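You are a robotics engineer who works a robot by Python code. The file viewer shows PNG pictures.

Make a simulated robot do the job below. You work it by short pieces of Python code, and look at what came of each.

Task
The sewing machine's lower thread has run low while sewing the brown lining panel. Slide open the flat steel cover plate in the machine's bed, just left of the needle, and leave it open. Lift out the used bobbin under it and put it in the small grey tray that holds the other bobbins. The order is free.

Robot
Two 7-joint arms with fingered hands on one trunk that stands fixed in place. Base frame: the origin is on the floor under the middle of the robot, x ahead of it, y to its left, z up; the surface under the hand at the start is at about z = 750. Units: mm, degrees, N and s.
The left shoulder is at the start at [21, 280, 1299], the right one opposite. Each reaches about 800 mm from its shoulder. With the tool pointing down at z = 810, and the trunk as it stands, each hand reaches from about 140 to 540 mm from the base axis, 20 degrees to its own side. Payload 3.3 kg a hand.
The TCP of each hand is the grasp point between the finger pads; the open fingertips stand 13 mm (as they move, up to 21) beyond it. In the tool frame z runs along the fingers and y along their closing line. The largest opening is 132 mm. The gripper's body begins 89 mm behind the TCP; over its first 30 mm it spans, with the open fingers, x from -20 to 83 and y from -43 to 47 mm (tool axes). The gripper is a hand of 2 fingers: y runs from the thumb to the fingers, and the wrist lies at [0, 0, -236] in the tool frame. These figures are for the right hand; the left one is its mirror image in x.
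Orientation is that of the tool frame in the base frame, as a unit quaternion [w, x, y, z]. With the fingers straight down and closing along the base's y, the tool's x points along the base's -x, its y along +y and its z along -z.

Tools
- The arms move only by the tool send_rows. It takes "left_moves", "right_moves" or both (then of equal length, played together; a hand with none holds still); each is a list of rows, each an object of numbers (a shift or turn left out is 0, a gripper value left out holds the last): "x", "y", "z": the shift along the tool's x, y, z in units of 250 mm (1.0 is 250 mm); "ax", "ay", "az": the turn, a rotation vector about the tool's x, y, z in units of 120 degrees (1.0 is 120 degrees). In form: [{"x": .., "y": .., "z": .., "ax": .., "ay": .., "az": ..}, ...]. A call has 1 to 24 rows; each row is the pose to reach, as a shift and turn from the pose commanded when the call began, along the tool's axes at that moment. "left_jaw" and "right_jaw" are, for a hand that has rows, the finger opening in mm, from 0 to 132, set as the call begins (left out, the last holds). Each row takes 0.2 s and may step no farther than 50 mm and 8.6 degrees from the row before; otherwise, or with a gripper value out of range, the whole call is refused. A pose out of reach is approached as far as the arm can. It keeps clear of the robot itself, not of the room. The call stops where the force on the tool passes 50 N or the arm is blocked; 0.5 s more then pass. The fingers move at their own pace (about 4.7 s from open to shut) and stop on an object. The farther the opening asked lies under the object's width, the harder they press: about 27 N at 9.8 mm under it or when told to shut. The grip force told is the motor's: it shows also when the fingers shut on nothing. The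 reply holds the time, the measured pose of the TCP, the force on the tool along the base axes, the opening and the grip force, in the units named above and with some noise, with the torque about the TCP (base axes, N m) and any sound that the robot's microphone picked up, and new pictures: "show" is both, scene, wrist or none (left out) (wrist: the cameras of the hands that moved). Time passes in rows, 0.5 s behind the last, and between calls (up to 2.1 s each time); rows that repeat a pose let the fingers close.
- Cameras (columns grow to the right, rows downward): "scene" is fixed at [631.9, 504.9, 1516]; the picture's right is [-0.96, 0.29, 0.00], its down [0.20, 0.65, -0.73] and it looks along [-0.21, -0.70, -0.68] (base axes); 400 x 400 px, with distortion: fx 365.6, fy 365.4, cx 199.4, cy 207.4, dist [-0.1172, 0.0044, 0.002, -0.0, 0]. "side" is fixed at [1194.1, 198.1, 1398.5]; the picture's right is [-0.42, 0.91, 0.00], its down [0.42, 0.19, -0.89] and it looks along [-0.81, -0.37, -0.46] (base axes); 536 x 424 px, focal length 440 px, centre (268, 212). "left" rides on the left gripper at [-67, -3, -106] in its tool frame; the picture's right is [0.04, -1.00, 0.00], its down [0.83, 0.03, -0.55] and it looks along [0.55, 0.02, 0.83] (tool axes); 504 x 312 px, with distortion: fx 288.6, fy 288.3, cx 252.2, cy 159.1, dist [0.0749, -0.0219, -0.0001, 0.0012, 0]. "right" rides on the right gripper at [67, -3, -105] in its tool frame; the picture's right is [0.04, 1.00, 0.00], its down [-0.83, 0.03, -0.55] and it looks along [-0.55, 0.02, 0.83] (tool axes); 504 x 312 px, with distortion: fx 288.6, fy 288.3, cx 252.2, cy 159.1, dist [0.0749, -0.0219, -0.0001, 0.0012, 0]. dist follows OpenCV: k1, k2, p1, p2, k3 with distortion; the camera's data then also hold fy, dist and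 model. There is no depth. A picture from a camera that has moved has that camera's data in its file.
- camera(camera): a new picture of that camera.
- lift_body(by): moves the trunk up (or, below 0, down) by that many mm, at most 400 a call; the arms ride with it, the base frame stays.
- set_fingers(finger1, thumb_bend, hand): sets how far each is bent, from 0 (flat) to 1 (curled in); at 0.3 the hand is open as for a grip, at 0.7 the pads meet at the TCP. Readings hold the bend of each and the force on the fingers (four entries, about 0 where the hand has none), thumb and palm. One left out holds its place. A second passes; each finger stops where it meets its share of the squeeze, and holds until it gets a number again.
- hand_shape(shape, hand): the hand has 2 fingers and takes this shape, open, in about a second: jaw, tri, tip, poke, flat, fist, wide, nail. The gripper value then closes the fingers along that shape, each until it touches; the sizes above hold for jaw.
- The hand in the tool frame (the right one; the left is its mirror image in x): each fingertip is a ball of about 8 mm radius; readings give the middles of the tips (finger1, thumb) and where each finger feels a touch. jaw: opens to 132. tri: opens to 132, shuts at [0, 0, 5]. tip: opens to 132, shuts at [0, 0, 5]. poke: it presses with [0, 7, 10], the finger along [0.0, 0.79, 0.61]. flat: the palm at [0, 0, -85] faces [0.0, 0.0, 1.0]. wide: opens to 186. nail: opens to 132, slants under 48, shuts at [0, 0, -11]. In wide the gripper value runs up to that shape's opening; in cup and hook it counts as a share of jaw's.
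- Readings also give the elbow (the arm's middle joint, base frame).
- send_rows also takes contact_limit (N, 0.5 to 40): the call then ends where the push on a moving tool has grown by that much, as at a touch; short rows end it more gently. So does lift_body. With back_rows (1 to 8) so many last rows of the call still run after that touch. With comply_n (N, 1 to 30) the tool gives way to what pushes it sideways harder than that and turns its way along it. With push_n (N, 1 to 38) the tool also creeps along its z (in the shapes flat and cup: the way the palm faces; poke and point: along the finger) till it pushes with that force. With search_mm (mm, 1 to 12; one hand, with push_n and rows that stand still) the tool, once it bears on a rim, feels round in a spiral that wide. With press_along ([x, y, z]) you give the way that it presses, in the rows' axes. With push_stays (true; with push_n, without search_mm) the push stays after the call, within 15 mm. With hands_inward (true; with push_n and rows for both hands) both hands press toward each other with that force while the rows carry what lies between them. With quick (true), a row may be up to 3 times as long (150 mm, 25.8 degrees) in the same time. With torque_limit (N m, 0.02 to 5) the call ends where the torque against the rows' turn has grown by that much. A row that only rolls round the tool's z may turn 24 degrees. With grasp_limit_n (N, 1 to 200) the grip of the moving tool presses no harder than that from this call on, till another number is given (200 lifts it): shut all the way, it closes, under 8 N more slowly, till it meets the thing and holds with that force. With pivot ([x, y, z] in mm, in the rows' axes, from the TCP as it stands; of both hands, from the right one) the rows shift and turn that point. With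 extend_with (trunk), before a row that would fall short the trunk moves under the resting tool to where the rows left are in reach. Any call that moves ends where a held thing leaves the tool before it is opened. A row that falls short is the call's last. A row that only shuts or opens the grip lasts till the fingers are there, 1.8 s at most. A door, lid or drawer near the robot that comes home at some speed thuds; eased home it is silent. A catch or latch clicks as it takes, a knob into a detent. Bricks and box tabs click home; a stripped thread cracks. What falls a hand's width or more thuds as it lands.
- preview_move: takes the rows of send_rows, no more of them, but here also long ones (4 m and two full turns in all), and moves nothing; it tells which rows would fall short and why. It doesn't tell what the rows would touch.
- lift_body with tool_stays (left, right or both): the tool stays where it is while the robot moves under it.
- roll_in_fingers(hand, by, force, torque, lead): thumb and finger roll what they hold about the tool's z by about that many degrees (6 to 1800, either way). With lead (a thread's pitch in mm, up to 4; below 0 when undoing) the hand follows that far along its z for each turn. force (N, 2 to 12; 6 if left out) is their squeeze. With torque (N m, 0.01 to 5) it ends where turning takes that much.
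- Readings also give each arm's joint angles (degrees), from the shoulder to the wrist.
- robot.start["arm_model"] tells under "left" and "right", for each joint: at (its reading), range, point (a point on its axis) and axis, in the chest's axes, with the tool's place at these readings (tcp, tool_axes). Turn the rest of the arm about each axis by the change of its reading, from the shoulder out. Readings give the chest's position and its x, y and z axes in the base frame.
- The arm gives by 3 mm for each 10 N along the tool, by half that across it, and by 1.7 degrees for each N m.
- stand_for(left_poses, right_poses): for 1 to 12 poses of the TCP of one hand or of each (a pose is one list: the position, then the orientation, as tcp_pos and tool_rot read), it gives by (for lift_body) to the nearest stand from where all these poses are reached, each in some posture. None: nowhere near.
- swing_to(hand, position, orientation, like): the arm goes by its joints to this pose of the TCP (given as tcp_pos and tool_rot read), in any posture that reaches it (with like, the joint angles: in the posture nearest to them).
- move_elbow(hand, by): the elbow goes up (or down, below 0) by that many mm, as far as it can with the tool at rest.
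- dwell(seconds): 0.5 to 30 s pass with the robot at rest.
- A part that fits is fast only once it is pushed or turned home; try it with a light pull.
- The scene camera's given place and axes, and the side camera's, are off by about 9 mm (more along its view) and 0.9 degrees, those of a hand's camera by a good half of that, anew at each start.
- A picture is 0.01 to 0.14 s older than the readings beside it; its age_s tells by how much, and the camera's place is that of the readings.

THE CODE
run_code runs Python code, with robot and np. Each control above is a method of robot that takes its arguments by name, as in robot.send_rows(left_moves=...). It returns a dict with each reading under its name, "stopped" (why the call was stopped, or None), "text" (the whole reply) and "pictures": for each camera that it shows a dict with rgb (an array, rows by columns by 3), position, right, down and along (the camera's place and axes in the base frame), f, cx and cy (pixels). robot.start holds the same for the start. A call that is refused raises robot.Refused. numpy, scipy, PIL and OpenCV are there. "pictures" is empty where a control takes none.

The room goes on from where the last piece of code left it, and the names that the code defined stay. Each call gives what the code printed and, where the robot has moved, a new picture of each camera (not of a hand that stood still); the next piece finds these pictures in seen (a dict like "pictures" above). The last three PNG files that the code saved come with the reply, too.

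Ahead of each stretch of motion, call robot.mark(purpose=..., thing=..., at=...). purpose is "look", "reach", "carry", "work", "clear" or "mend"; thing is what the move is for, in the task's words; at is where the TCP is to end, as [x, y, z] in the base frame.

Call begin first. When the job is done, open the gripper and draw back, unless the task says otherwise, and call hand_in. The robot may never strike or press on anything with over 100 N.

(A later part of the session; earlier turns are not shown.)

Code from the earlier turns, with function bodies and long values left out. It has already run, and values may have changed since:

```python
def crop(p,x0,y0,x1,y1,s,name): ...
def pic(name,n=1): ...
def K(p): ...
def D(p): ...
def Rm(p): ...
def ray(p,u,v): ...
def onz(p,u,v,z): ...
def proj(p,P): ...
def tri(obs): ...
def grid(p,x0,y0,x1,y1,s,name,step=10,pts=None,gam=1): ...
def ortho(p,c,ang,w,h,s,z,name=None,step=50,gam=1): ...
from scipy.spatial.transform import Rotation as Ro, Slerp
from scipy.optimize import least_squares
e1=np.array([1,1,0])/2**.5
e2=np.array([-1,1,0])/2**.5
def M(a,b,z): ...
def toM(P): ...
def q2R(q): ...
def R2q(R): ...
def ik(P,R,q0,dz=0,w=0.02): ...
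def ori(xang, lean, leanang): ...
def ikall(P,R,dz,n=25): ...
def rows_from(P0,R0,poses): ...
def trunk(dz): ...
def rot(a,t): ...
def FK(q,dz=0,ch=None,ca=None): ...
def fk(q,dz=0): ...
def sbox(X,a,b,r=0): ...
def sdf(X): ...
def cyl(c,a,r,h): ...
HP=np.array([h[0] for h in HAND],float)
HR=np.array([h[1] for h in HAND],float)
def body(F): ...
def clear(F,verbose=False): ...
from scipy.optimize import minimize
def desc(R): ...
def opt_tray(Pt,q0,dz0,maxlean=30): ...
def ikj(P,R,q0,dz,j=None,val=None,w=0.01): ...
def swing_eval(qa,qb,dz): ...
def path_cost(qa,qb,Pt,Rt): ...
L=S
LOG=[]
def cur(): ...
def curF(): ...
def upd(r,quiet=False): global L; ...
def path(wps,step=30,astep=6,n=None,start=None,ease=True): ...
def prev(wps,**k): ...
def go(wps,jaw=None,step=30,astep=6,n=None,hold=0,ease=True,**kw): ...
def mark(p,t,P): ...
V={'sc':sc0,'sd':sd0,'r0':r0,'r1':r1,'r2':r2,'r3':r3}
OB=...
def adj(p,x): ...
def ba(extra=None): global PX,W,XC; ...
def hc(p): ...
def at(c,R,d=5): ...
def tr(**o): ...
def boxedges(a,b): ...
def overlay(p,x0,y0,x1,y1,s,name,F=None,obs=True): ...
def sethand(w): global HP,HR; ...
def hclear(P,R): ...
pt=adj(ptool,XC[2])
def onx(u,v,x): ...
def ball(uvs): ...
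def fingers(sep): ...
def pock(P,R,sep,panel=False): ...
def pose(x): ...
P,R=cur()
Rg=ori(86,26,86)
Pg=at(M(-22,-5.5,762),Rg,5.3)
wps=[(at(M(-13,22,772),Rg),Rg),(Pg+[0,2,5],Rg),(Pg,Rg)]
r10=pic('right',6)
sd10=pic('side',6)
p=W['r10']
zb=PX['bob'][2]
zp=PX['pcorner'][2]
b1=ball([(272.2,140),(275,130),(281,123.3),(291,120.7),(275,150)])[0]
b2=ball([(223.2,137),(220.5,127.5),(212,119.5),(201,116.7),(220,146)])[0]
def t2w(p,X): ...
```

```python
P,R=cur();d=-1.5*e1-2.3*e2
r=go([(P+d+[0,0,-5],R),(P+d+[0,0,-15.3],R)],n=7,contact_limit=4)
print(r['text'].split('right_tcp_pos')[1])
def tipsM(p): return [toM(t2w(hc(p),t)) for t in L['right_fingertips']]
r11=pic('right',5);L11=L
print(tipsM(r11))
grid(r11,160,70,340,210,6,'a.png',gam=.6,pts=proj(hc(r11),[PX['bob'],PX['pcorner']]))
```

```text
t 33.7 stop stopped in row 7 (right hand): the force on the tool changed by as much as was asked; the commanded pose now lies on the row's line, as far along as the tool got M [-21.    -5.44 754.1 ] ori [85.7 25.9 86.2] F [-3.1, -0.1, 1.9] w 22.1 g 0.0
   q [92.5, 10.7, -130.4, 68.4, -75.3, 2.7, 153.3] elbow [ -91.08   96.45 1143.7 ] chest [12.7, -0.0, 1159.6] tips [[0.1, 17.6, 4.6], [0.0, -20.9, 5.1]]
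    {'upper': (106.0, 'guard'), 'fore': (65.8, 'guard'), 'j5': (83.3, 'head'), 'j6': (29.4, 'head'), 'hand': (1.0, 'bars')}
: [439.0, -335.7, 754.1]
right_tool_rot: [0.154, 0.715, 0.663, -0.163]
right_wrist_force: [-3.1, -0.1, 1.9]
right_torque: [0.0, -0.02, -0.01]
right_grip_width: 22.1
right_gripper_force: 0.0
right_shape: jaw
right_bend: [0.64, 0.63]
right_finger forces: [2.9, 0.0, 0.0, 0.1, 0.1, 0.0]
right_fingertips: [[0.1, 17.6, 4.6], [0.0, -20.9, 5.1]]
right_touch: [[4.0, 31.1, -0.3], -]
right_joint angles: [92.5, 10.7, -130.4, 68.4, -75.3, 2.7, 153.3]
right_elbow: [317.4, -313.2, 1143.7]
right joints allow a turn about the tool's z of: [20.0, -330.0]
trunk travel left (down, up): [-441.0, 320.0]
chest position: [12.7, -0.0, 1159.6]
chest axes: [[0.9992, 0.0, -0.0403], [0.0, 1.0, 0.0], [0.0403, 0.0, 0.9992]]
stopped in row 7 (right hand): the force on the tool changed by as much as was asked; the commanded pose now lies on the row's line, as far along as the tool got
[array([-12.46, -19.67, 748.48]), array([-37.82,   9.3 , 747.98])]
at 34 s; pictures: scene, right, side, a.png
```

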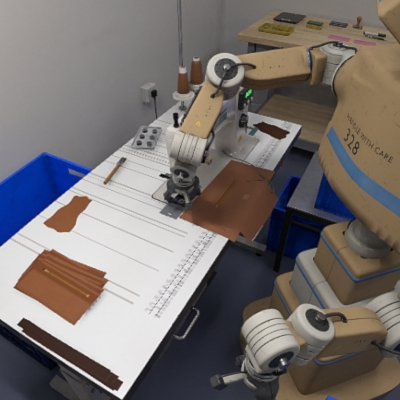

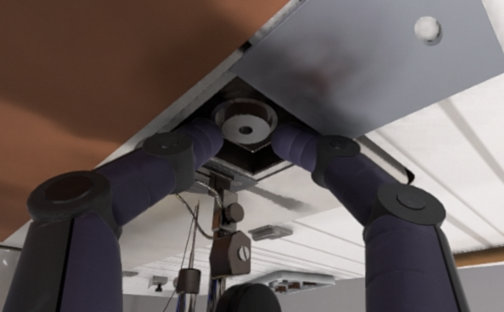

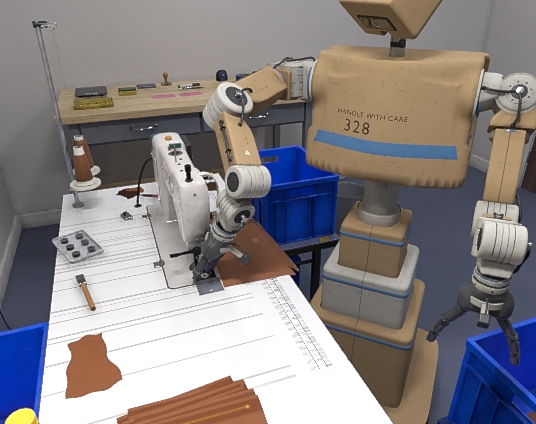

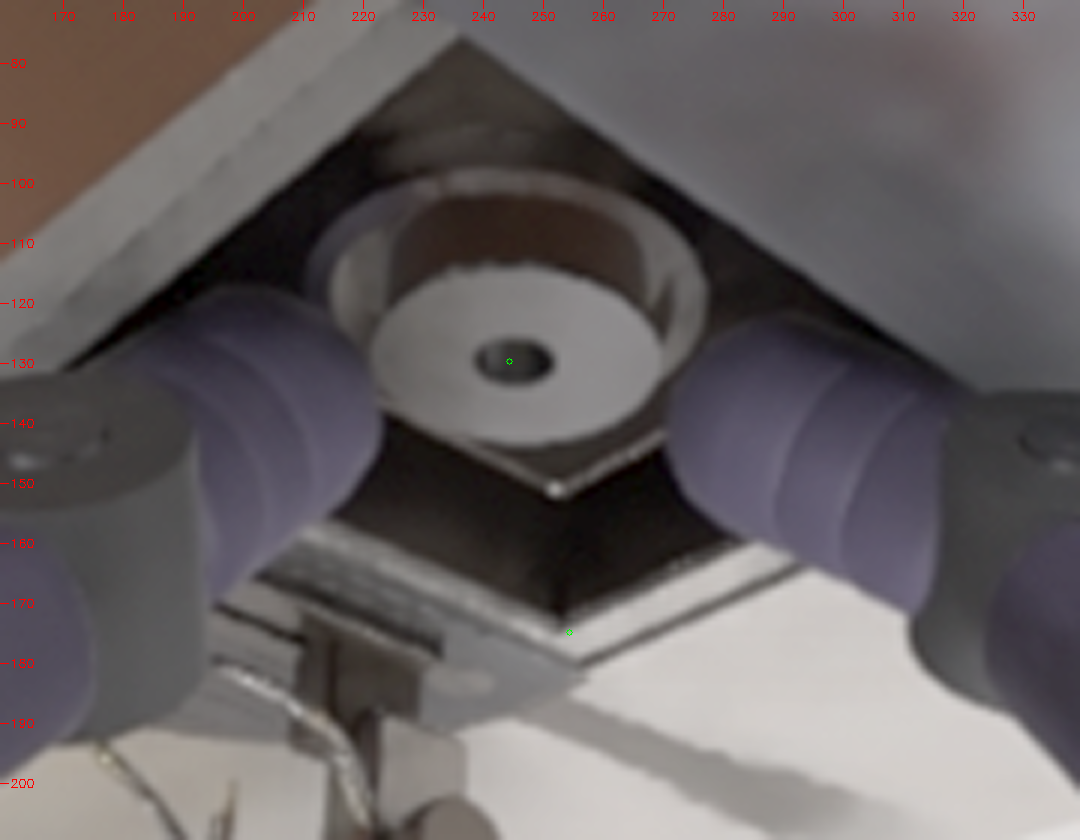

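```python
POCK={'right':([-100,-80,700],[-45.3,80,749.8]),'back':([-100,-80,700],[80,-30.6,749.8]),'front':([-100,20.6,700],[80,80,749.8]),'left':([2.0,-80,700],[80,80,751.3])}
def pock2(P,R,sep):
    w=sep-16;out=[];s=np.linspace(0,22,23)[:,None]
    for sg,a,r,t in ((1,np.radians(42-11*w/43),7.6,[0,sep/2-1.3,4.6]),(-1,np.radians(27-12*w/43),8.3,[0,-sep/2-.9,5.1])):
        ax=np.array([0,sg*np.sin(a),-np.cos(a)]);bk=np.array([0,sg*np.cos(a),np.sin(a)]);c=np.array(t)+s*ax
        X=np.vstack([c,c+bk*(r+.4)+[4,0,0],c+bk*(r+.4)-[4,0,0]]);rr=np.r_[[r]*23,[0]*46];Xm=toM(P+X@R.T)
        out.append([(sbox(Xm,*b)-rr).min() for b in POCK.values()])
    return np.array(out)
Pn=t2w(hc(r11),[0,0,0]);Rn=cur()[1]
print(toM(Pn),toM(Pn+5.3*Rn[:,2]),pock2(Pn,Rn,38.3),hclear(Pn,Rn))
for zc in (748,747,746):
  for lean in (26,24,22):
    sep=21.4+2*np.sqrt(64-(zc+.4-743.8)**2)
    def con(x):
        P,R=pose([x[0],lean,x[1],x[2],x[3],zc]);return pock2(P,R,sep).ravel()-x[4]
    s=minimize(lambda x:-x[4],[85,0,-24,-6,0],bounds=[(70,100),(-1,1),(-26,-22),(-8,-4),(-10,10)],constraints=[dict(type='ineq',fun=con)],method='SLSQP')
    x=s.x;P,R=pose([x[0],lean,x[1],x[2],x[3],zc]);dd=sdf(P+HP@R.T)[0]-HR
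    print(zc,lean,round(sep,1),x,dd[:10].min().round(1),dd[13].round(1))
```

```text
[-22.5   -5.08 752.62] [-24.24  -6.61 747.85] [[25.33  0.99 32.93  0.9 ]
 [-1.01 30.94  0.31 30.5 ]] (2, 'bars', [0.0, -20.0, 5.0])
748 26 34.5 [ 84.27  -1.   -23.25  -7.28   1.52] 10.8 6.5
748 24 34.5 [ 84.5   -1.   -23.12  -7.15   1.62] 7.5 4.0
748 22 34.5 [ 84.77  -0.96 -22.99  -6.98   1.72] 4.2 1.4
747 26 35.7 [ 84.5    0.59 -23.78  -6.96   0.73] 10.2 4.8
747 24 35.7 [ 84.42   0.6  -23.72  -6.76   0.85] 6.9 2.1
747 22 35.7 [ 84.95  -1.   -23.3   -7.07   0.97] 4.0 1.4
746 26 36.5 [ 85.14  -0.09 -23.84  -6.73   0.12] 10.6 5.8
746 24 36.5 [ 85.03   1.   -24.02  -6.14   0.02] 7.0 2.1
746 22 36.5 [ 84.79   1.   -24.    -6.36   0.23] 3.4 -0.8
at 34 s; pictures: none, as the robot has not moved
```

```python
P,R=cur()
R2=Ro.from_euler('z',-.6,degrees=True).as_matrix()@R
r=go([(P+.3*e1-.2*e2+[0,0,-2.0],R2)],n=2,ease=False,contact_limit=7)
print(r.get('right_touch'),r['right_finger forces'])
r12=pic('right',3);print(tipsM(r12))
P,R=cur()
r=upd(robot.send_rows(right_moves=rows_from(P,R,[(P,R)]*2),right_jaw=0,grasp_limit_n=7))
print(r['text'].split('right_tcp_pos')[1])
r13=pic('right',5);print(tipsM(r13))
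grid(r12,160,70,340,210,6,'a.png',gam=.6)
grid(r13,160,70,340,210,6,'b.png',gam=.6)
```

```text
t 34.4 stop None M [-20.58  -5.3  754.  ] ori [85.1 25.9 85.9] F [-3.3, -2.0, 4.6] w 22.3 g 0.1
   q [92.3, 10.5, -130.3, 67.8, -75.5, 2.9, 153.5] elbow [ -88.03   95.67 1142.6 ] chest [12.4, 0.0, 1158.6] tips [[0.1, 17.6, 4.6], [0.0, -20.9, 5.1]]
    {'upper': (104.5, 'guard'), 'fore': (65.2, 'guard'), 'j5': (83.4, 'head'), 'j6': (29.9, 'head'), 'hand': (1.7, 'bars')}
[[5.5, 31.2, -1.4], None] [5.3, 0.0, 0.0, 0.1, 0.0, 0.1]
[array([-11.27, -20.91, 747.54]), array([-36.42,   8.24, 746.92])]
t 35.6 stop None M [-20.79  -6.65 753.4 ] ori [85.3 26.  85.5] F [-3.5, 0.5, 4.2] w 14.5 g 5.0
   q [92.2, 10.2, -130.5, 67.0, -75.5, 3.3, 153.0] elbow [ -87.75   99.35 1142.3 ] chest [12.5, 0.2, 1158.6] tips [[-0.4, 12.9, 5.3], [-0.1, -16.8, 4.8]]
    {'upper': (104.0, 'guard'), 'fore': (65.5, 'guard'), 'j5': (84.2, 'head'), 'j6': (30.3, 'head'), 'hand': (1.6, 'bars')}
: [440.0, -336.4, 753.4]
right_tool_rot: [0.153, 0.717, 0.66, -0.165]
right_wrist_force: [-3.5, 0.5, 4.2]
right_mean force: [-2.53, -1.04, 3.97]
right_torque: [-0.01, 0.05, -0.01]
right_grip_width: 14.5
right_gripper_force: 5.0
right_shape: jaw
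right_bend: [0.67, 0.65]
right_finger forces: [3.9, 0.0, 0.0, 0.0, 7.6, 0.1]
right_fingertips: [[-0.4, 12.9, 5.3], [-0.1, -16.8, 4.8]]
right_touch: [[3.1, 9.0, 7.1], [1.7, -11.6, 7.7]]
right_joint angles: [92.2, 10.2, -130.5, 67.0, -75.5, 3.3, 153.0]
right_elbow: [317.7, -308.8, 1142.3]
right joints allow a turn about the tool's z of: [20.0, -330.0]
trunk travel left (down, up): [-441.0, 320.0]
chest position: [12.5, 0.2, 1158.6]
chest axes: [[0.9992, 0.0, -0.0399], [0.0, 1.0, -0.0002], [0.0399, 0.0002, 0.9992]]
[array([-14.78, -17.62, 748.59]), array([-33.6 ,   5.37, 748.87])]
at 36 s; pictures: scene, right, side, a.png, b.png
```

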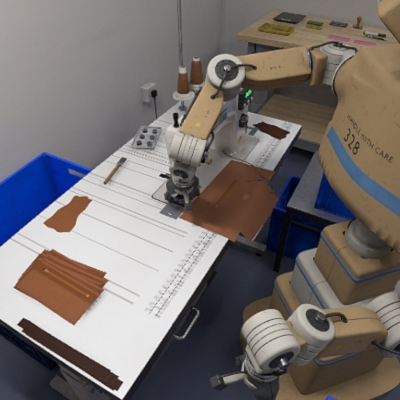

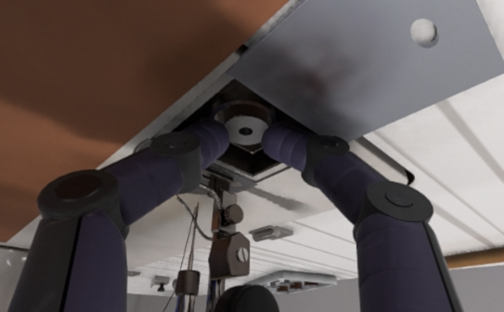

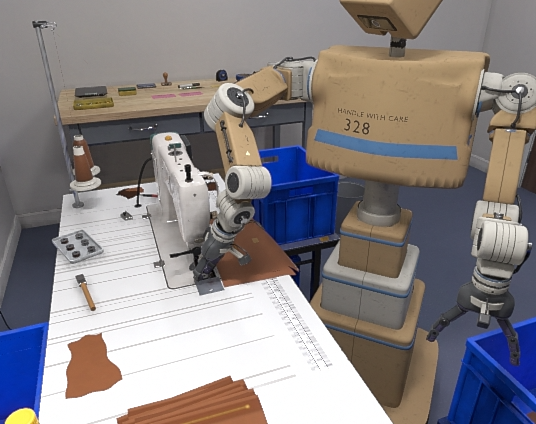

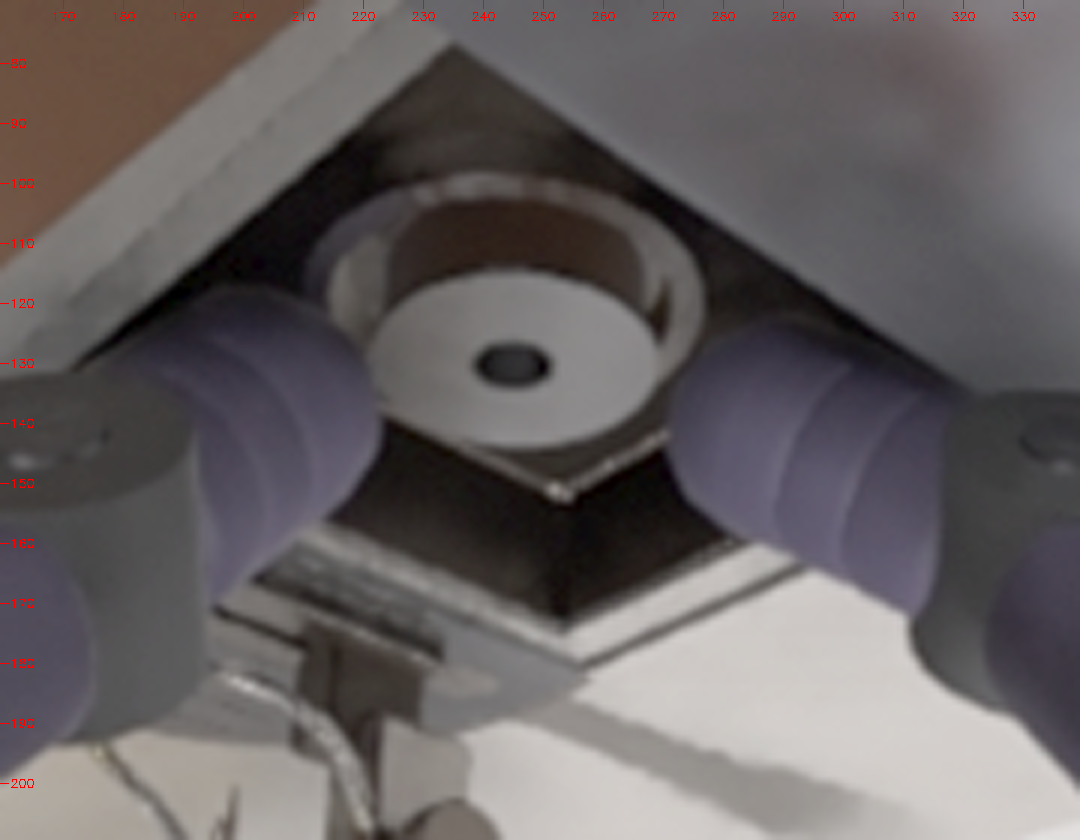

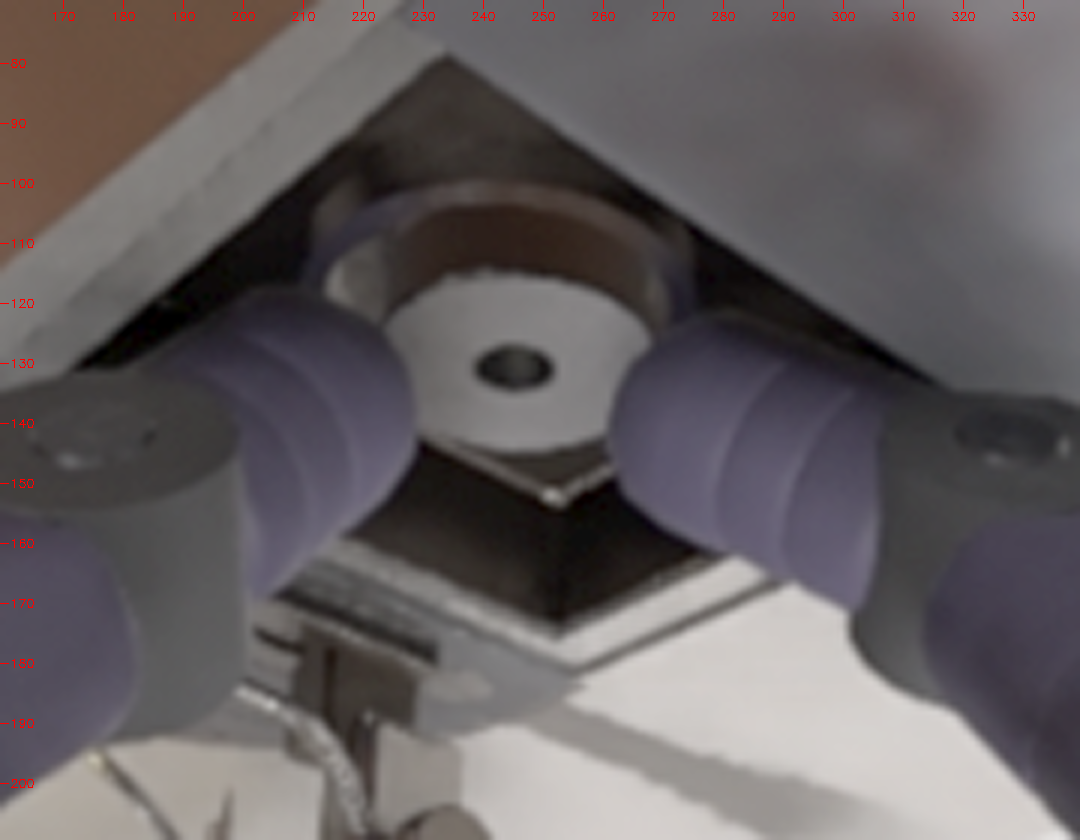

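```python
P,R=cur();c=P+5*R[:,2]
R2=Ro.from_euler('z',-2.5,degrees=True).as_matrix()@R
P2=at(c-.3*R[:,1],R2)
r=upd(robot.send_rows(right_moves=rows_from(P,R,[(P2+[0,0,.7],R2),(P2+[0,0,.7],R2),(P2+[0,0,-.8],R2),(P2+[0,0,-2.0],R2),(P2+[0,0,-2.8],R2)]),right_jaw=19.5,contact_limit=9))
print(r.get('right_touch'),r['right_finger forces'])
r14=pic('right',4);print(tipsM(r14))
grid(r14,160,70,340,210,6,'a.png',gam=.6)
```

```text
t 37.5 stop None M [-21.57  -5.3  751.7 ] ori [82.8 26.  83.1] F [-1.9, -1.7, 6.7] w 22.3 g 2.2
   q [91.4, 9.6, -130.2, 64.6, -76.1, 4.2, 153.7] elbow [ -87.33   97.65 1138.2 ] chest [12.2, 0.2, 1158.7] tips [[0.3, 15.3, 3.9], [0.2, -20.6, 4.5]]
    {'upper': (100.9, 'guard'), 'fore': (64.5, 'guard'), 'j5': (84.7, 'head'), 'j6': (30.8, 'head'), 'hand': (3.0, 'bars')}
[[5.0, 27.7, -1.6], [3.3, -18.2, 9.8]] [6.0, 0.0, 0.1, 0.0, 2.0, 0.1]
[array([-12.24, -18.61, 746.81]), array([-34.53,   9.54, 746.22])]
at 38 s; pictures: scene, right, side, a.png
```

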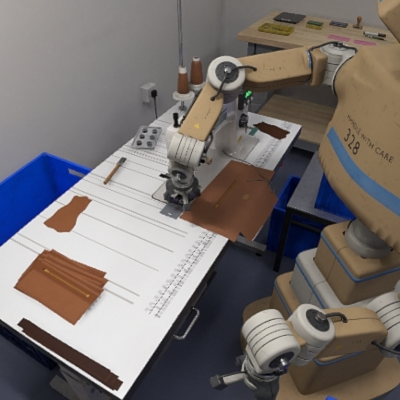

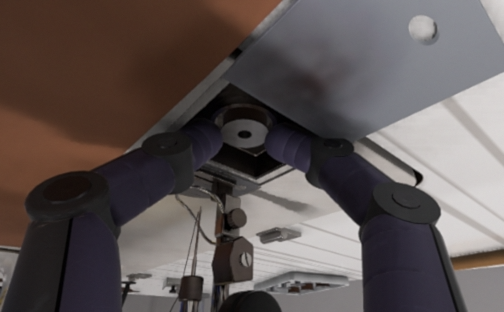

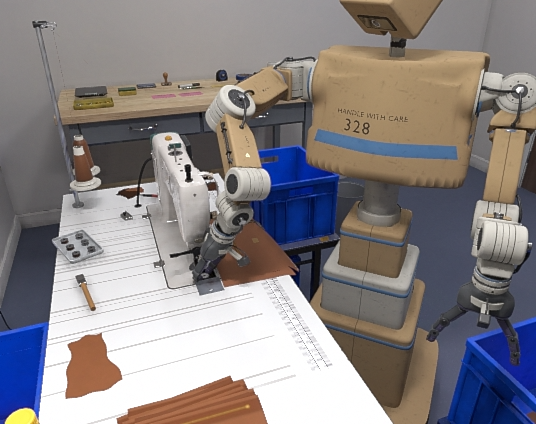

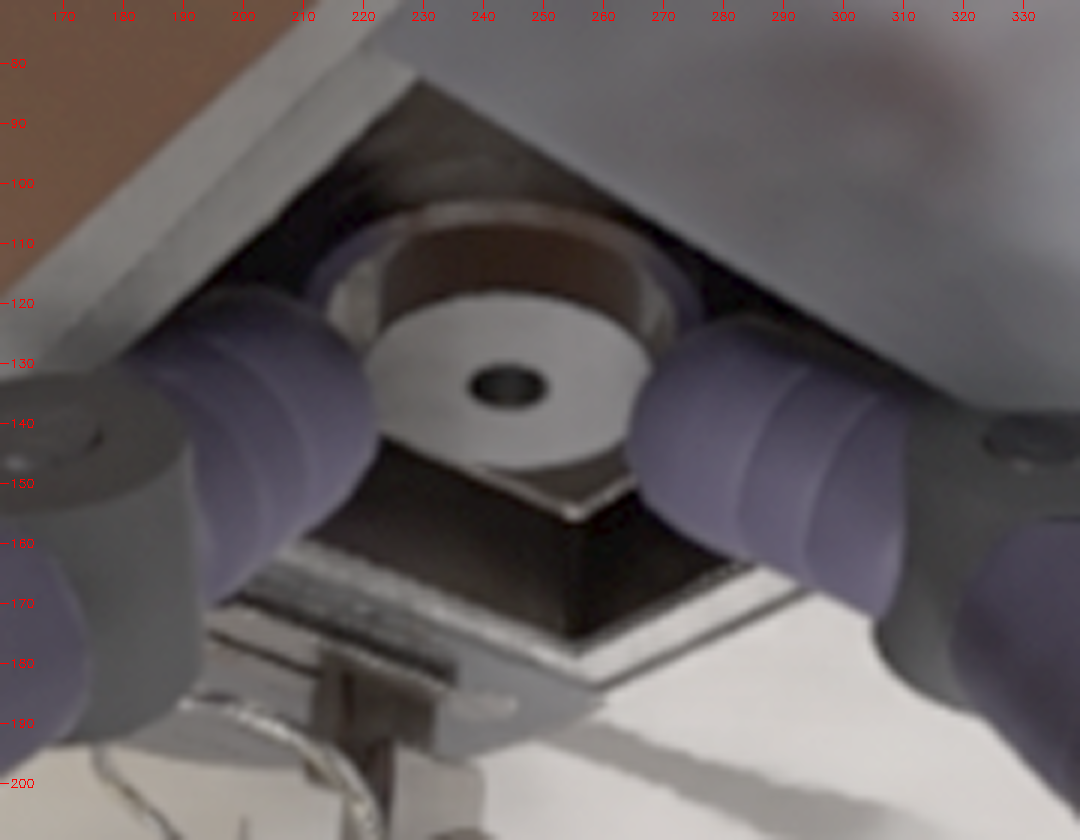

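```python
P,R=cur()
r=upd(robot.send_rows(right_moves=rows_from(P,R,[(P,R)]*2),right_jaw=0,grasp_limit_n=7))
print(r.get('right_touch'),r['right_finger forces'])
r15=pic('right',3)
P,R=cur()
mark('carry','used bobbin',M(-246,-290,770))
r=go([(P+[0,0,8]+.3*e1,R),(P+[0,0,27]+3*e1+1*e2,R)],n=6)
print(r.get('right_touch'),r['right_finger forces'])
r16=pic('right',4);L16=L
grid(r15,160,70,340,210,6,'a.png',gam=.6)
grid(r16,160,70,340,210,6,'b.png',gam=.6)
```

```text
t 38.2 stop None M [-21.21  -5.23 751.3 ] ori [82.8 26.1 83.3] F [0.4, -1.5, 7.1] w 19.5 g 6.9
   q [91.4, 9.6, -130.2, 64.6, -76.1, 4.2, 153.7] elbow [ -87.33   97.65 1138.2 ] chest [12.6, 0.2, 1158.6] tips [[-0.3, 13.5, 3.7], [-0.5, -16.9, 3.9]]
    {'upper': (100.6, 'guard'), 'fore': (64.4, 'guard'), 'j5': (84.8, 'head'), 'j6': (30.9, 'head'), 'hand': (3.1, 'bars')}
[[2.4, 8.8, 6.5], [1.3, -14.3, 8.2]] [8.3, 0.1, 0.0, 0.0, 6.7, 0.0]
t 39.4 stop stopped in row 5 (right hand): the held thing left the tool; the commanded pose is now the measured one M [-19.37  -5.23 768.7 ] ori [82.9 26.  83.2] F [0.3, 0.1, -0.5] w 6.5 g 0.0
   q [93.8, 10.3, -128.9, 66.9, -78.2, 4.7, 153.9] elbow [ -89.94   95.32 1149.3 ] chest [13.4, -0.8, 1158.4] tips [[0.3, 8.9, 4.8], [-0.2, -13.2, 4.6]]
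    {'upper': (111.5, 'guard'), 'fore': (76.1, 'guard'), 'j5': (93.1, 'head'), 'j6': (32.3, 'head'), 'hand': (3.3, 'bars')}
None [0.0, 0.1, 0.0, 0.0, 0.1, 0.0]
at 39 s; pictures: scene, right, side, a.png, b.png
```

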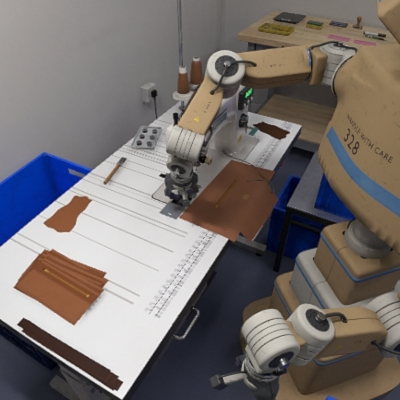

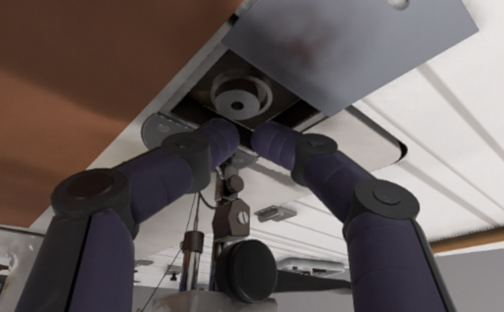

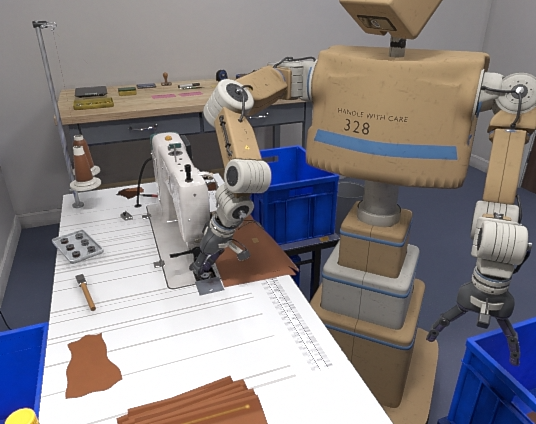

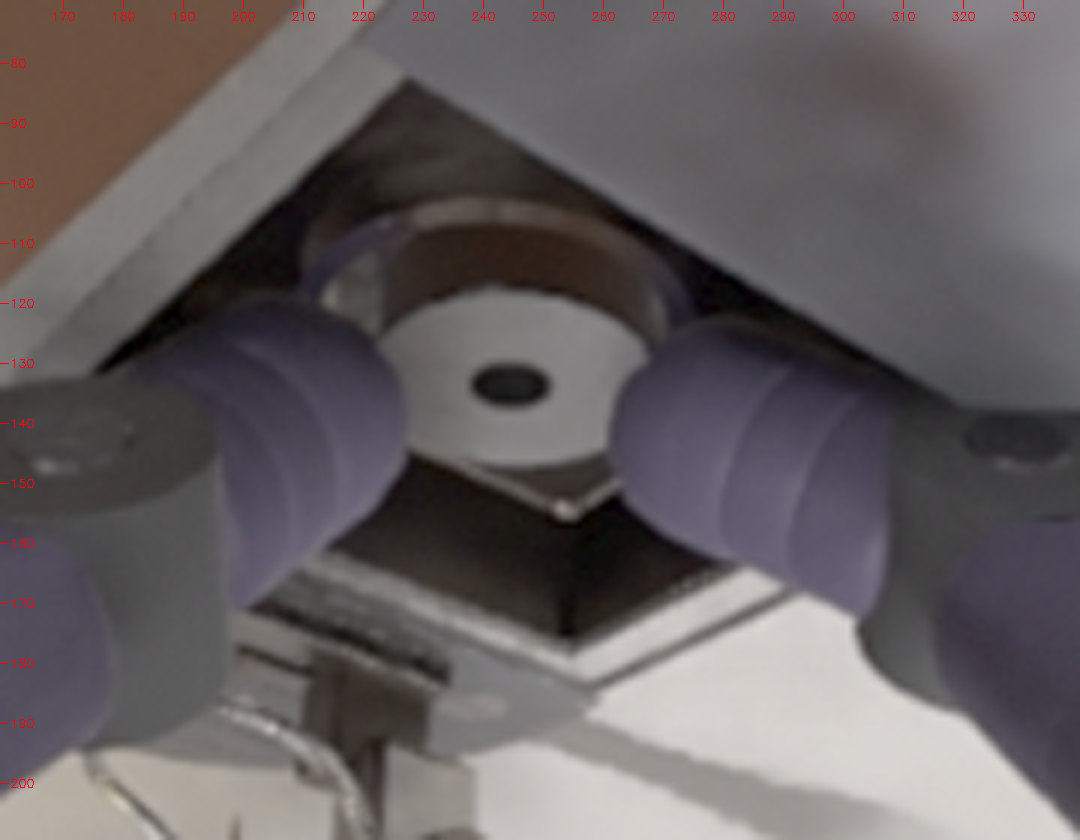

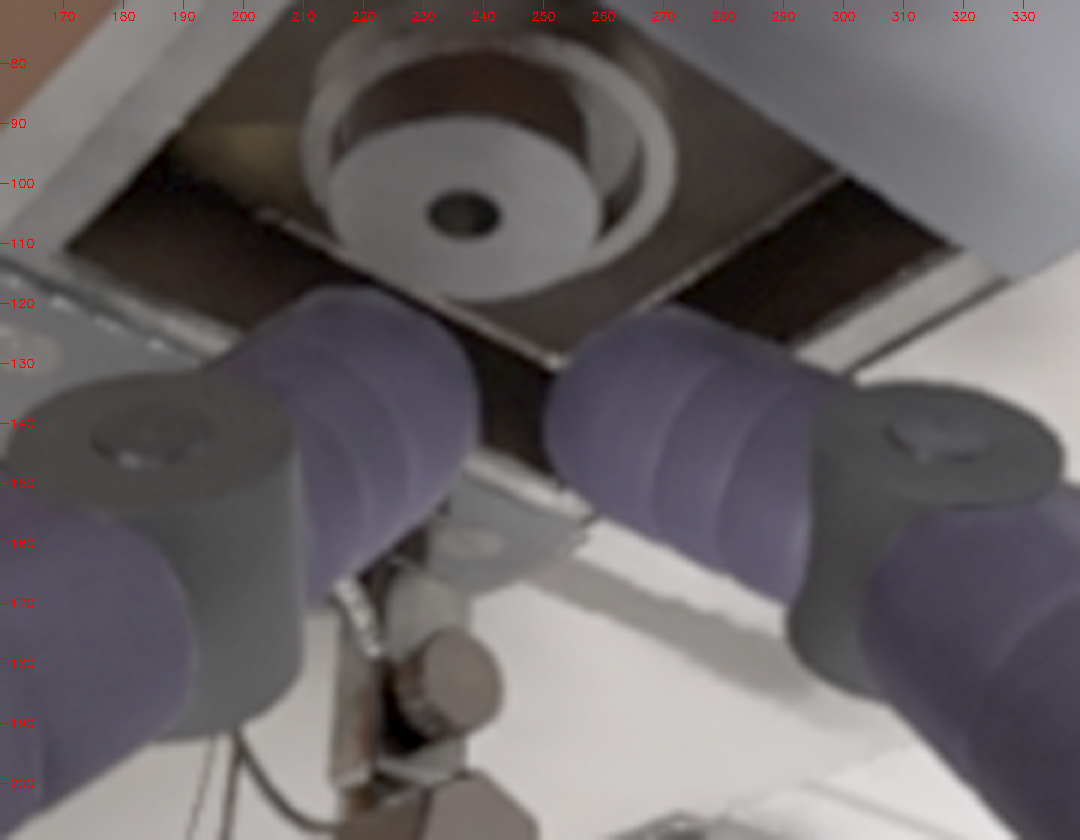

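```python
p=W['r10'];zp=PX['pcorner'][2]
FE={'pc':PX['pcorner'],'fc':PX['fcorner'],'notch2':PX['notch2'],'plin':onz(p,333.5,125.5,zp+1.3),'rec':onz(p,257.5,163.5,zp+1.3)}
def pnp(pp,obs):
    b=hc(pp);s=least_squares(lambda x:np.r_[(proj(adj(b,x),[FE[k] for k in obs])-list(obs.values())).ravel()/.5,x/[1,1,1,.15,.15,.15]],np.zeros(6));return adj(b,s.x),s
for nm,pp,obs,bob,tips in [('r11',r11,dict(pc=(253.5,175),fc=(252,151),notch2=(428,30),rec=(256,180.7)),(245,129.6),[[0.1,17.6,4.6],[0,-20.9,5.1]]),
   ('r14',r14,dict(pc=(256,178.7),fc=(255,155),notch2=(423.5,30),rec=(258.5,184.5)),(244.2,133.8),[[0.3,15.3,3.9],[0.2,-20.6,4.5]]),
   ('r15',r15,dict(pc=(254.7,178.2),fc=(253.7,154.3),notch2=(422,30),rec=(257.3,184)),(244.6,133.6),[[-0.3,13.5,3.7],[-0.5,-16.9,3.9]]),
   ('r16',r16,dict(fc=(252,129.5),plin=(328,116),rec=(256,157)),(236.7,105.2),[[0.3,8.9,4.8],[-0.2,-13.2,4.6]])]:
    v,s=pnp(pp,obs);B=onz(v,*bob,743.83);print(nm,s.x,np.abs(s.fun).max().round(1),'bob',toM(B),'tips',[toM(t2w(v,t)) for t in tips],'tcp',toM(t2w(v,[0,0,0])))
    if nm=='r11':
        for z in (736,737,738,739): print(z,'ring',[toM(onz(v,*uv,z))[:2] for uv in [(210.3,117),(277.3,118),(243.5,97.3),(243.5,101.6)]])
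    if nm=='r16':
        for z in (736,737,738,739): print(z,'ring',[toM(onz(v,*uv,z))[:2] for uv in [(209.6,94),(272.2,95.5),(241,74.5)]])
for l in LOG[-3:]: print(l['text'].split('right_tcp_pos')[1])
```

```text
r11 [ 0.45  0.04  0.44  0.03 -0.06  0.02] 1.0 bob [-24.46  -6.   743.83] tips [array([-12.36, -20.39, 748.34]), array([-37.75,   8.55, 747.83])] tcp [-22.42  -5.81 752.48]
736 ring [array([-36.5 ,   4.82]), array([-15.56, -17.64]), array([-16.11,   2.67]), array([-18.08,   0.9 ])]
737 ring [array([-35.42,   5.51]), array([-14.72, -16.68]), array([-15.27,   3.38]), array([-17.22,   1.64])]
738 ring [array([-34.33,   6.2 ]), array([-13.89, -15.73]), array([-14.43,   4.1 ]), array([-16.36,   2.37])]
739 ring [array([-33.25,   6.89]), array([-13.06, -14.77]), array([-13.59,   4.81]), array([-15.49,   3.11])]
r14 [-0.97  0.12  1.25  0.1  -0.06  0.12] 1.2 bob [-24.11  -5.54 743.83] tips [array([-13.74, -18.75, 746.46]), array([-36.08,   9.35, 745.91])] tcp [-22.    -5.79 750.07]
r15 [-1.04  0.23  1.08  0.2  -0.12  0.19] 1.3 bob [-23.72  -6.18 743.83] tips [array([-14.95, -18.13, 746.99]), array([-33.89,   5.64, 746.8 ])] tcp [-21.78  -6.32 750.13]
r16 [ 0.53 -0.01  0.01  0.02 -0.05  0.02] 0.5 bob [-26.06  -4.01 743.83] tips [array([-14.79, -13.51, 764.45]), array([-28.67,   3.7 , 764.79])] tcp [-18.83  -5.35 768.88]
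736 ring [array([-35.82,   5.74]), array([-16.15, -18.17]), array([-15.62,   2.01])]
737 ring [array([-34.84,   6.27]), array([-15.37, -17.39]), array([-14.85,   2.59])]
738 ring [array([-33.87,   6.8 ]), array([-14.6 , -16.62]), array([-14.08,   3.16])]
739 ring [array([-32.9 ,   7.34]), array([-13.82, -15.84]), array([-13.31,   3.73])]
: [438.5, -336.0, 751.7]
right_tool_rot: [0.15, 0.731, 0.644, -0.168]
right_wrist_force: [-1.9, -1.7, 6.7]
right_torque: [0.05, -0.16, -0.01]
right_grip_width: 22.3
right_gripper_force: 2.2
right_shape: jaw
right_bend: [0.66, 0.63]
right_finger forces: [6.0, 0.0, 0.1, 0.0, 2.0, 0.1]
right_fingertips: [[0.3, 15.3, 3.9], [0.2, -20.6, 4.5]]
right_touch: [[5.0, 27.7, -1.6], [3.3, -18.2, 9.8]]
right_joint angles: [91.4, 9.6, -130.2, 64.6, -76.1, 4.2, 153.7]
right_elbow: [319.2, -309.7, 1138.2]
right joints allow a turn about the tool's z of: [20.0, -330.0]
trunk travel left (down, up): [-441.0, 320.0]
chest position: [12.2, 0.2, 1158.7]
chest axes: [[0.9992, 0.0, -0.0397], [0.0, 1.0, -0.0003], [0.0397, 0.0003, 0.9992]]
: [438.7, -335.7, 751.3]
right_tool_rot: [0.151, 0.731, 0.644, -0.168]
right_wrist_force: [0.4, -1.5, 7.1]
right_mean force: [-1.0, -0.91, 7.07]
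right_torque: [0.02, -0.05, -0.06]
right_grip_width: 19.5
right_gripper_force: 6.9
right_shape: jaw
right_bend: [0.67, 0.64]
right_finger forces: [8.3, 0.1, 0.0, 0.0, 6.7, 0.0]
right_fingertips: [[-0.3, 13.5, 3.7], [-0.5, -16.9, 3.9]]
right_touch: [[2.4, 8.8, 6.5], [1.3, -14.3, 8.2]]
right_joint angles: [91.4, 9.6, -130.2, 64.6, -76.1, 4.2, 153.7]
right_elbow: [319.2, -309.7, 1138.2]
right joints allow a turn about the tool's z of: [20.0, -330.0]
trunk travel left (down, up): [-441.0, 320.0]
chest position: [12.6, 0.2, 1158.6]
chest axes: [[0.9992, 0.0, -0.0401], [0.0, 1.0, -0.0003], [0.0401, 0.0003, 0.9992]]
: [440.0, -334.4, 768.7]
right_tool_rot: [0.15, 0.73, 0.645, -0.168]
right_wrist_force: [0.3, 0.1, -0.5]
right_torque: [0.01, 0.03, -0.02]
right_grip_width: 6.5
right_gripper_force: 0.0
right_shape: jaw
right_bend: [0.7, 0.67]
right_finger forces: [0.0, 0.1, 0.0, 0.0, 0.1, 0.0]
right_fingertips: [[0.3, 8.9, 4.8], [-0.2, -13.2, 4.6]]
right_joint angles: [93.8, 10.3, -128.9, 66.9, -78.2, 4.7, 153.9]
right_elbow: [319.0, -313.2, 1149.3]
right joints allow a turn about the tool's z of: [20.0, -330.0]
trunk travel left (down, up): [-441.0, 320.0]
chest position: [13.4, -0.8, 1158.4]
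chest axes: [[0.9992, 0.0, -0.0406], [0.0, 1.0, 0.0], [0.0406, 0.0, 0.9992]]
stopped in row 5 (right hand): the held thing left the tool; the commanded pose is now the measured one
at 39 s; pictures: none, as the robot has not moved
```

```python
P,R=cur();R2=Ro.from_euler('z',-.7,degrees=True).as_matrix()@R
Pf=P-3.7*e1-.7*e2+[0,0,-20.0];yt=R[:,1]
mark('mend','used bobbin',Pf)
ps=[(P+(Pf-P)*[.4,.4,.05],R2),(Pf-1.0*yt+[0,0,16],R2),(Pf-1.0*yt+[0,0,12],R2),(Pf-1.2*yt+[0,0,8],R2),(Pf-1.2*yt+[0,0,4.5],R2),(Pf+[0,0,3],R2),(Pf+[0,0,1.5],R2),(Pf,R2)]
r=upd(robot.send_rows(right_moves=rows_from(P,R,ps),right_jaw=20.5,contact_limit=8))
print(r.get('right_touch'),r['right_finger forces'])
r17=pic('right',4);print(tipsM(r17))
grid(r17,160,70,340,210,6,'a.png',gam=.6)
```

```text
t 41.6 stop None M [-22.27  -5.44 751.2 ] ori [82.3 26.1 82.6] F [-2.7, 1.6, 5.9] w 18.3 g 0.0
   q [91.0, 9.6, -129.6, 63.8, -76.7, 4.2, 153.2] elbow [ -85.63   99.91 1136.8 ] chest [12.4, 2.1, 1159.2] tips [[0.1, 14.4, 5.3], [0.2, -19.0, 5.3]]
    {'upper': (100.0, 'guard'), 'fore': (65.3, 'guard'), 'j5': (86.2, 'head'), 'j6': (32.5, 'head'), 'hand': (4.4, 'bars')}
[[-1.2, 26.5, 2.6], [2.8, -17.3, 10.9]] [5.3, 0.0, 0.1, 0.0, 2.3, 0.0]
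[array([-15.08, -18.3 , 747.28]), array([-35.31,   8.27, 747.2 ])]
at 42 s; pictures: scene, right, side, a.png
```

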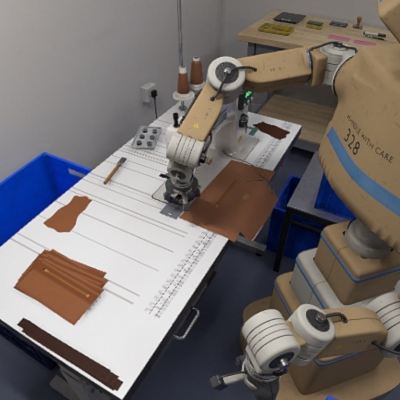

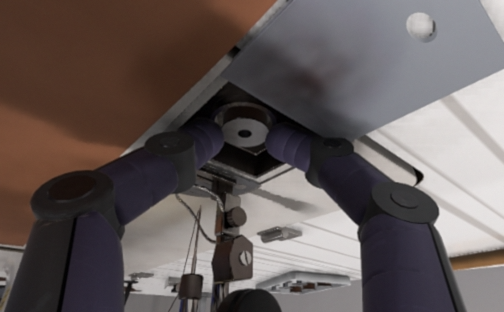

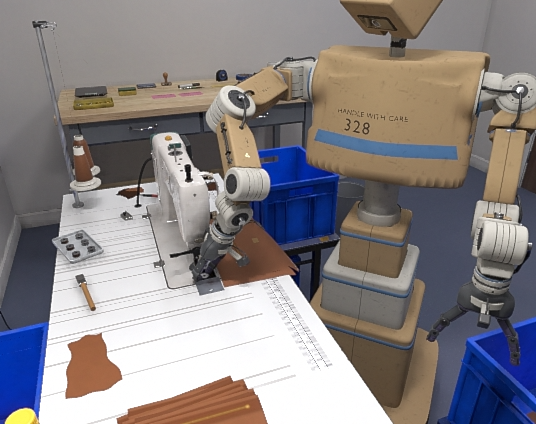

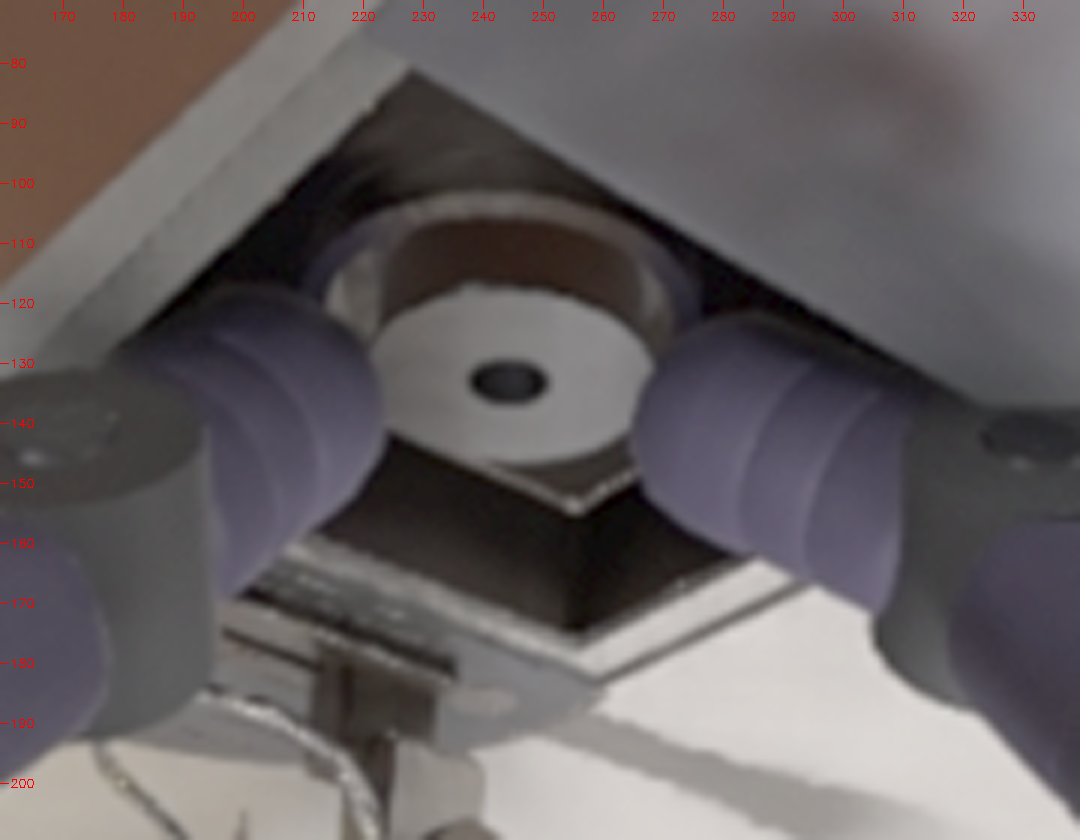

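```python
P,R=cur()
r=upd(robot.send_rows(right_moves=rows_from(P,R,[(P,R)]*2),right_jaw=0,grasp_limit_n=2))
print(r.get('right_touch'),r['right_finger forces'])
r18=pic('right',3)
P,R=cur()
r=go([(P+[0,0,9],R)],n=4)
print(r.get('right_touch'),r['right_finger forces'])
r19=pic('right',4);L19=L
grid(r18,160,70,340,210,6,'a.png',gam=.6)
grid(r19,160,70,340,210,6,'b.png',gam=.6)
```

```text
t 42.4 stop None M [-21.78  -8.34 751.9 ] ori [82.3 26.1 82.2] F [-1.0, 1.6, 5.0] w 16.6 g 1.5
   q [91.0, 9.6, -129.6, 63.6, -76.7, 4.3, 153.0] elbow [ -85.63   99.91 1136.8 ] chest [12.8, 1.9, 1159.1] tips [[0.5, 14.0, 4.7], [-0.2, -17.3, 5.4]]
    {'upper': (99.6, 'guard'), 'fore': (65.1, 'guard'), 'j5': (86.1, 'head'), 'j6': (32.2, 'head'), 'hand': (4.2, 'bars')}
[[0.0, 16.7, 5.2], [1.3, -15.1, 9.2]] [4.5, 0.0, 0.1, 0.0, 5.5, 0.0]
t 43.5 stop stopped in row 4 (right hand): the held thing left the tool; the commanded pose is now the measured one M [-22.63  -8.06 758.9 ] ori [82.3 26.1 82.6] F [0.4, -0.2, 0.2] w 9.1 g 0.1
   q [92.2, 10.4, -128.9, 65.3, -77.6, 4.1, 153.5] elbow [ -86.48   97.23 1142.1 ] chest [12.7, 0.5, 1159.2] tips [[-0.2, 11.5, 4.9], [-0.2, -12.7, 4.2]]
    {'upper': (104.9, 'guard'), 'fore': (68.7, 'guard'), 'j5': (87.0, 'head'), 'j6': (29.9, 'head'), 'hand': (1.3, 'bars')}
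None [0.0, 0.1, 0.1, 0.0, 0.1, 0.1]
at 44 s; pictures: scene, right, side, a.png, b.png
```

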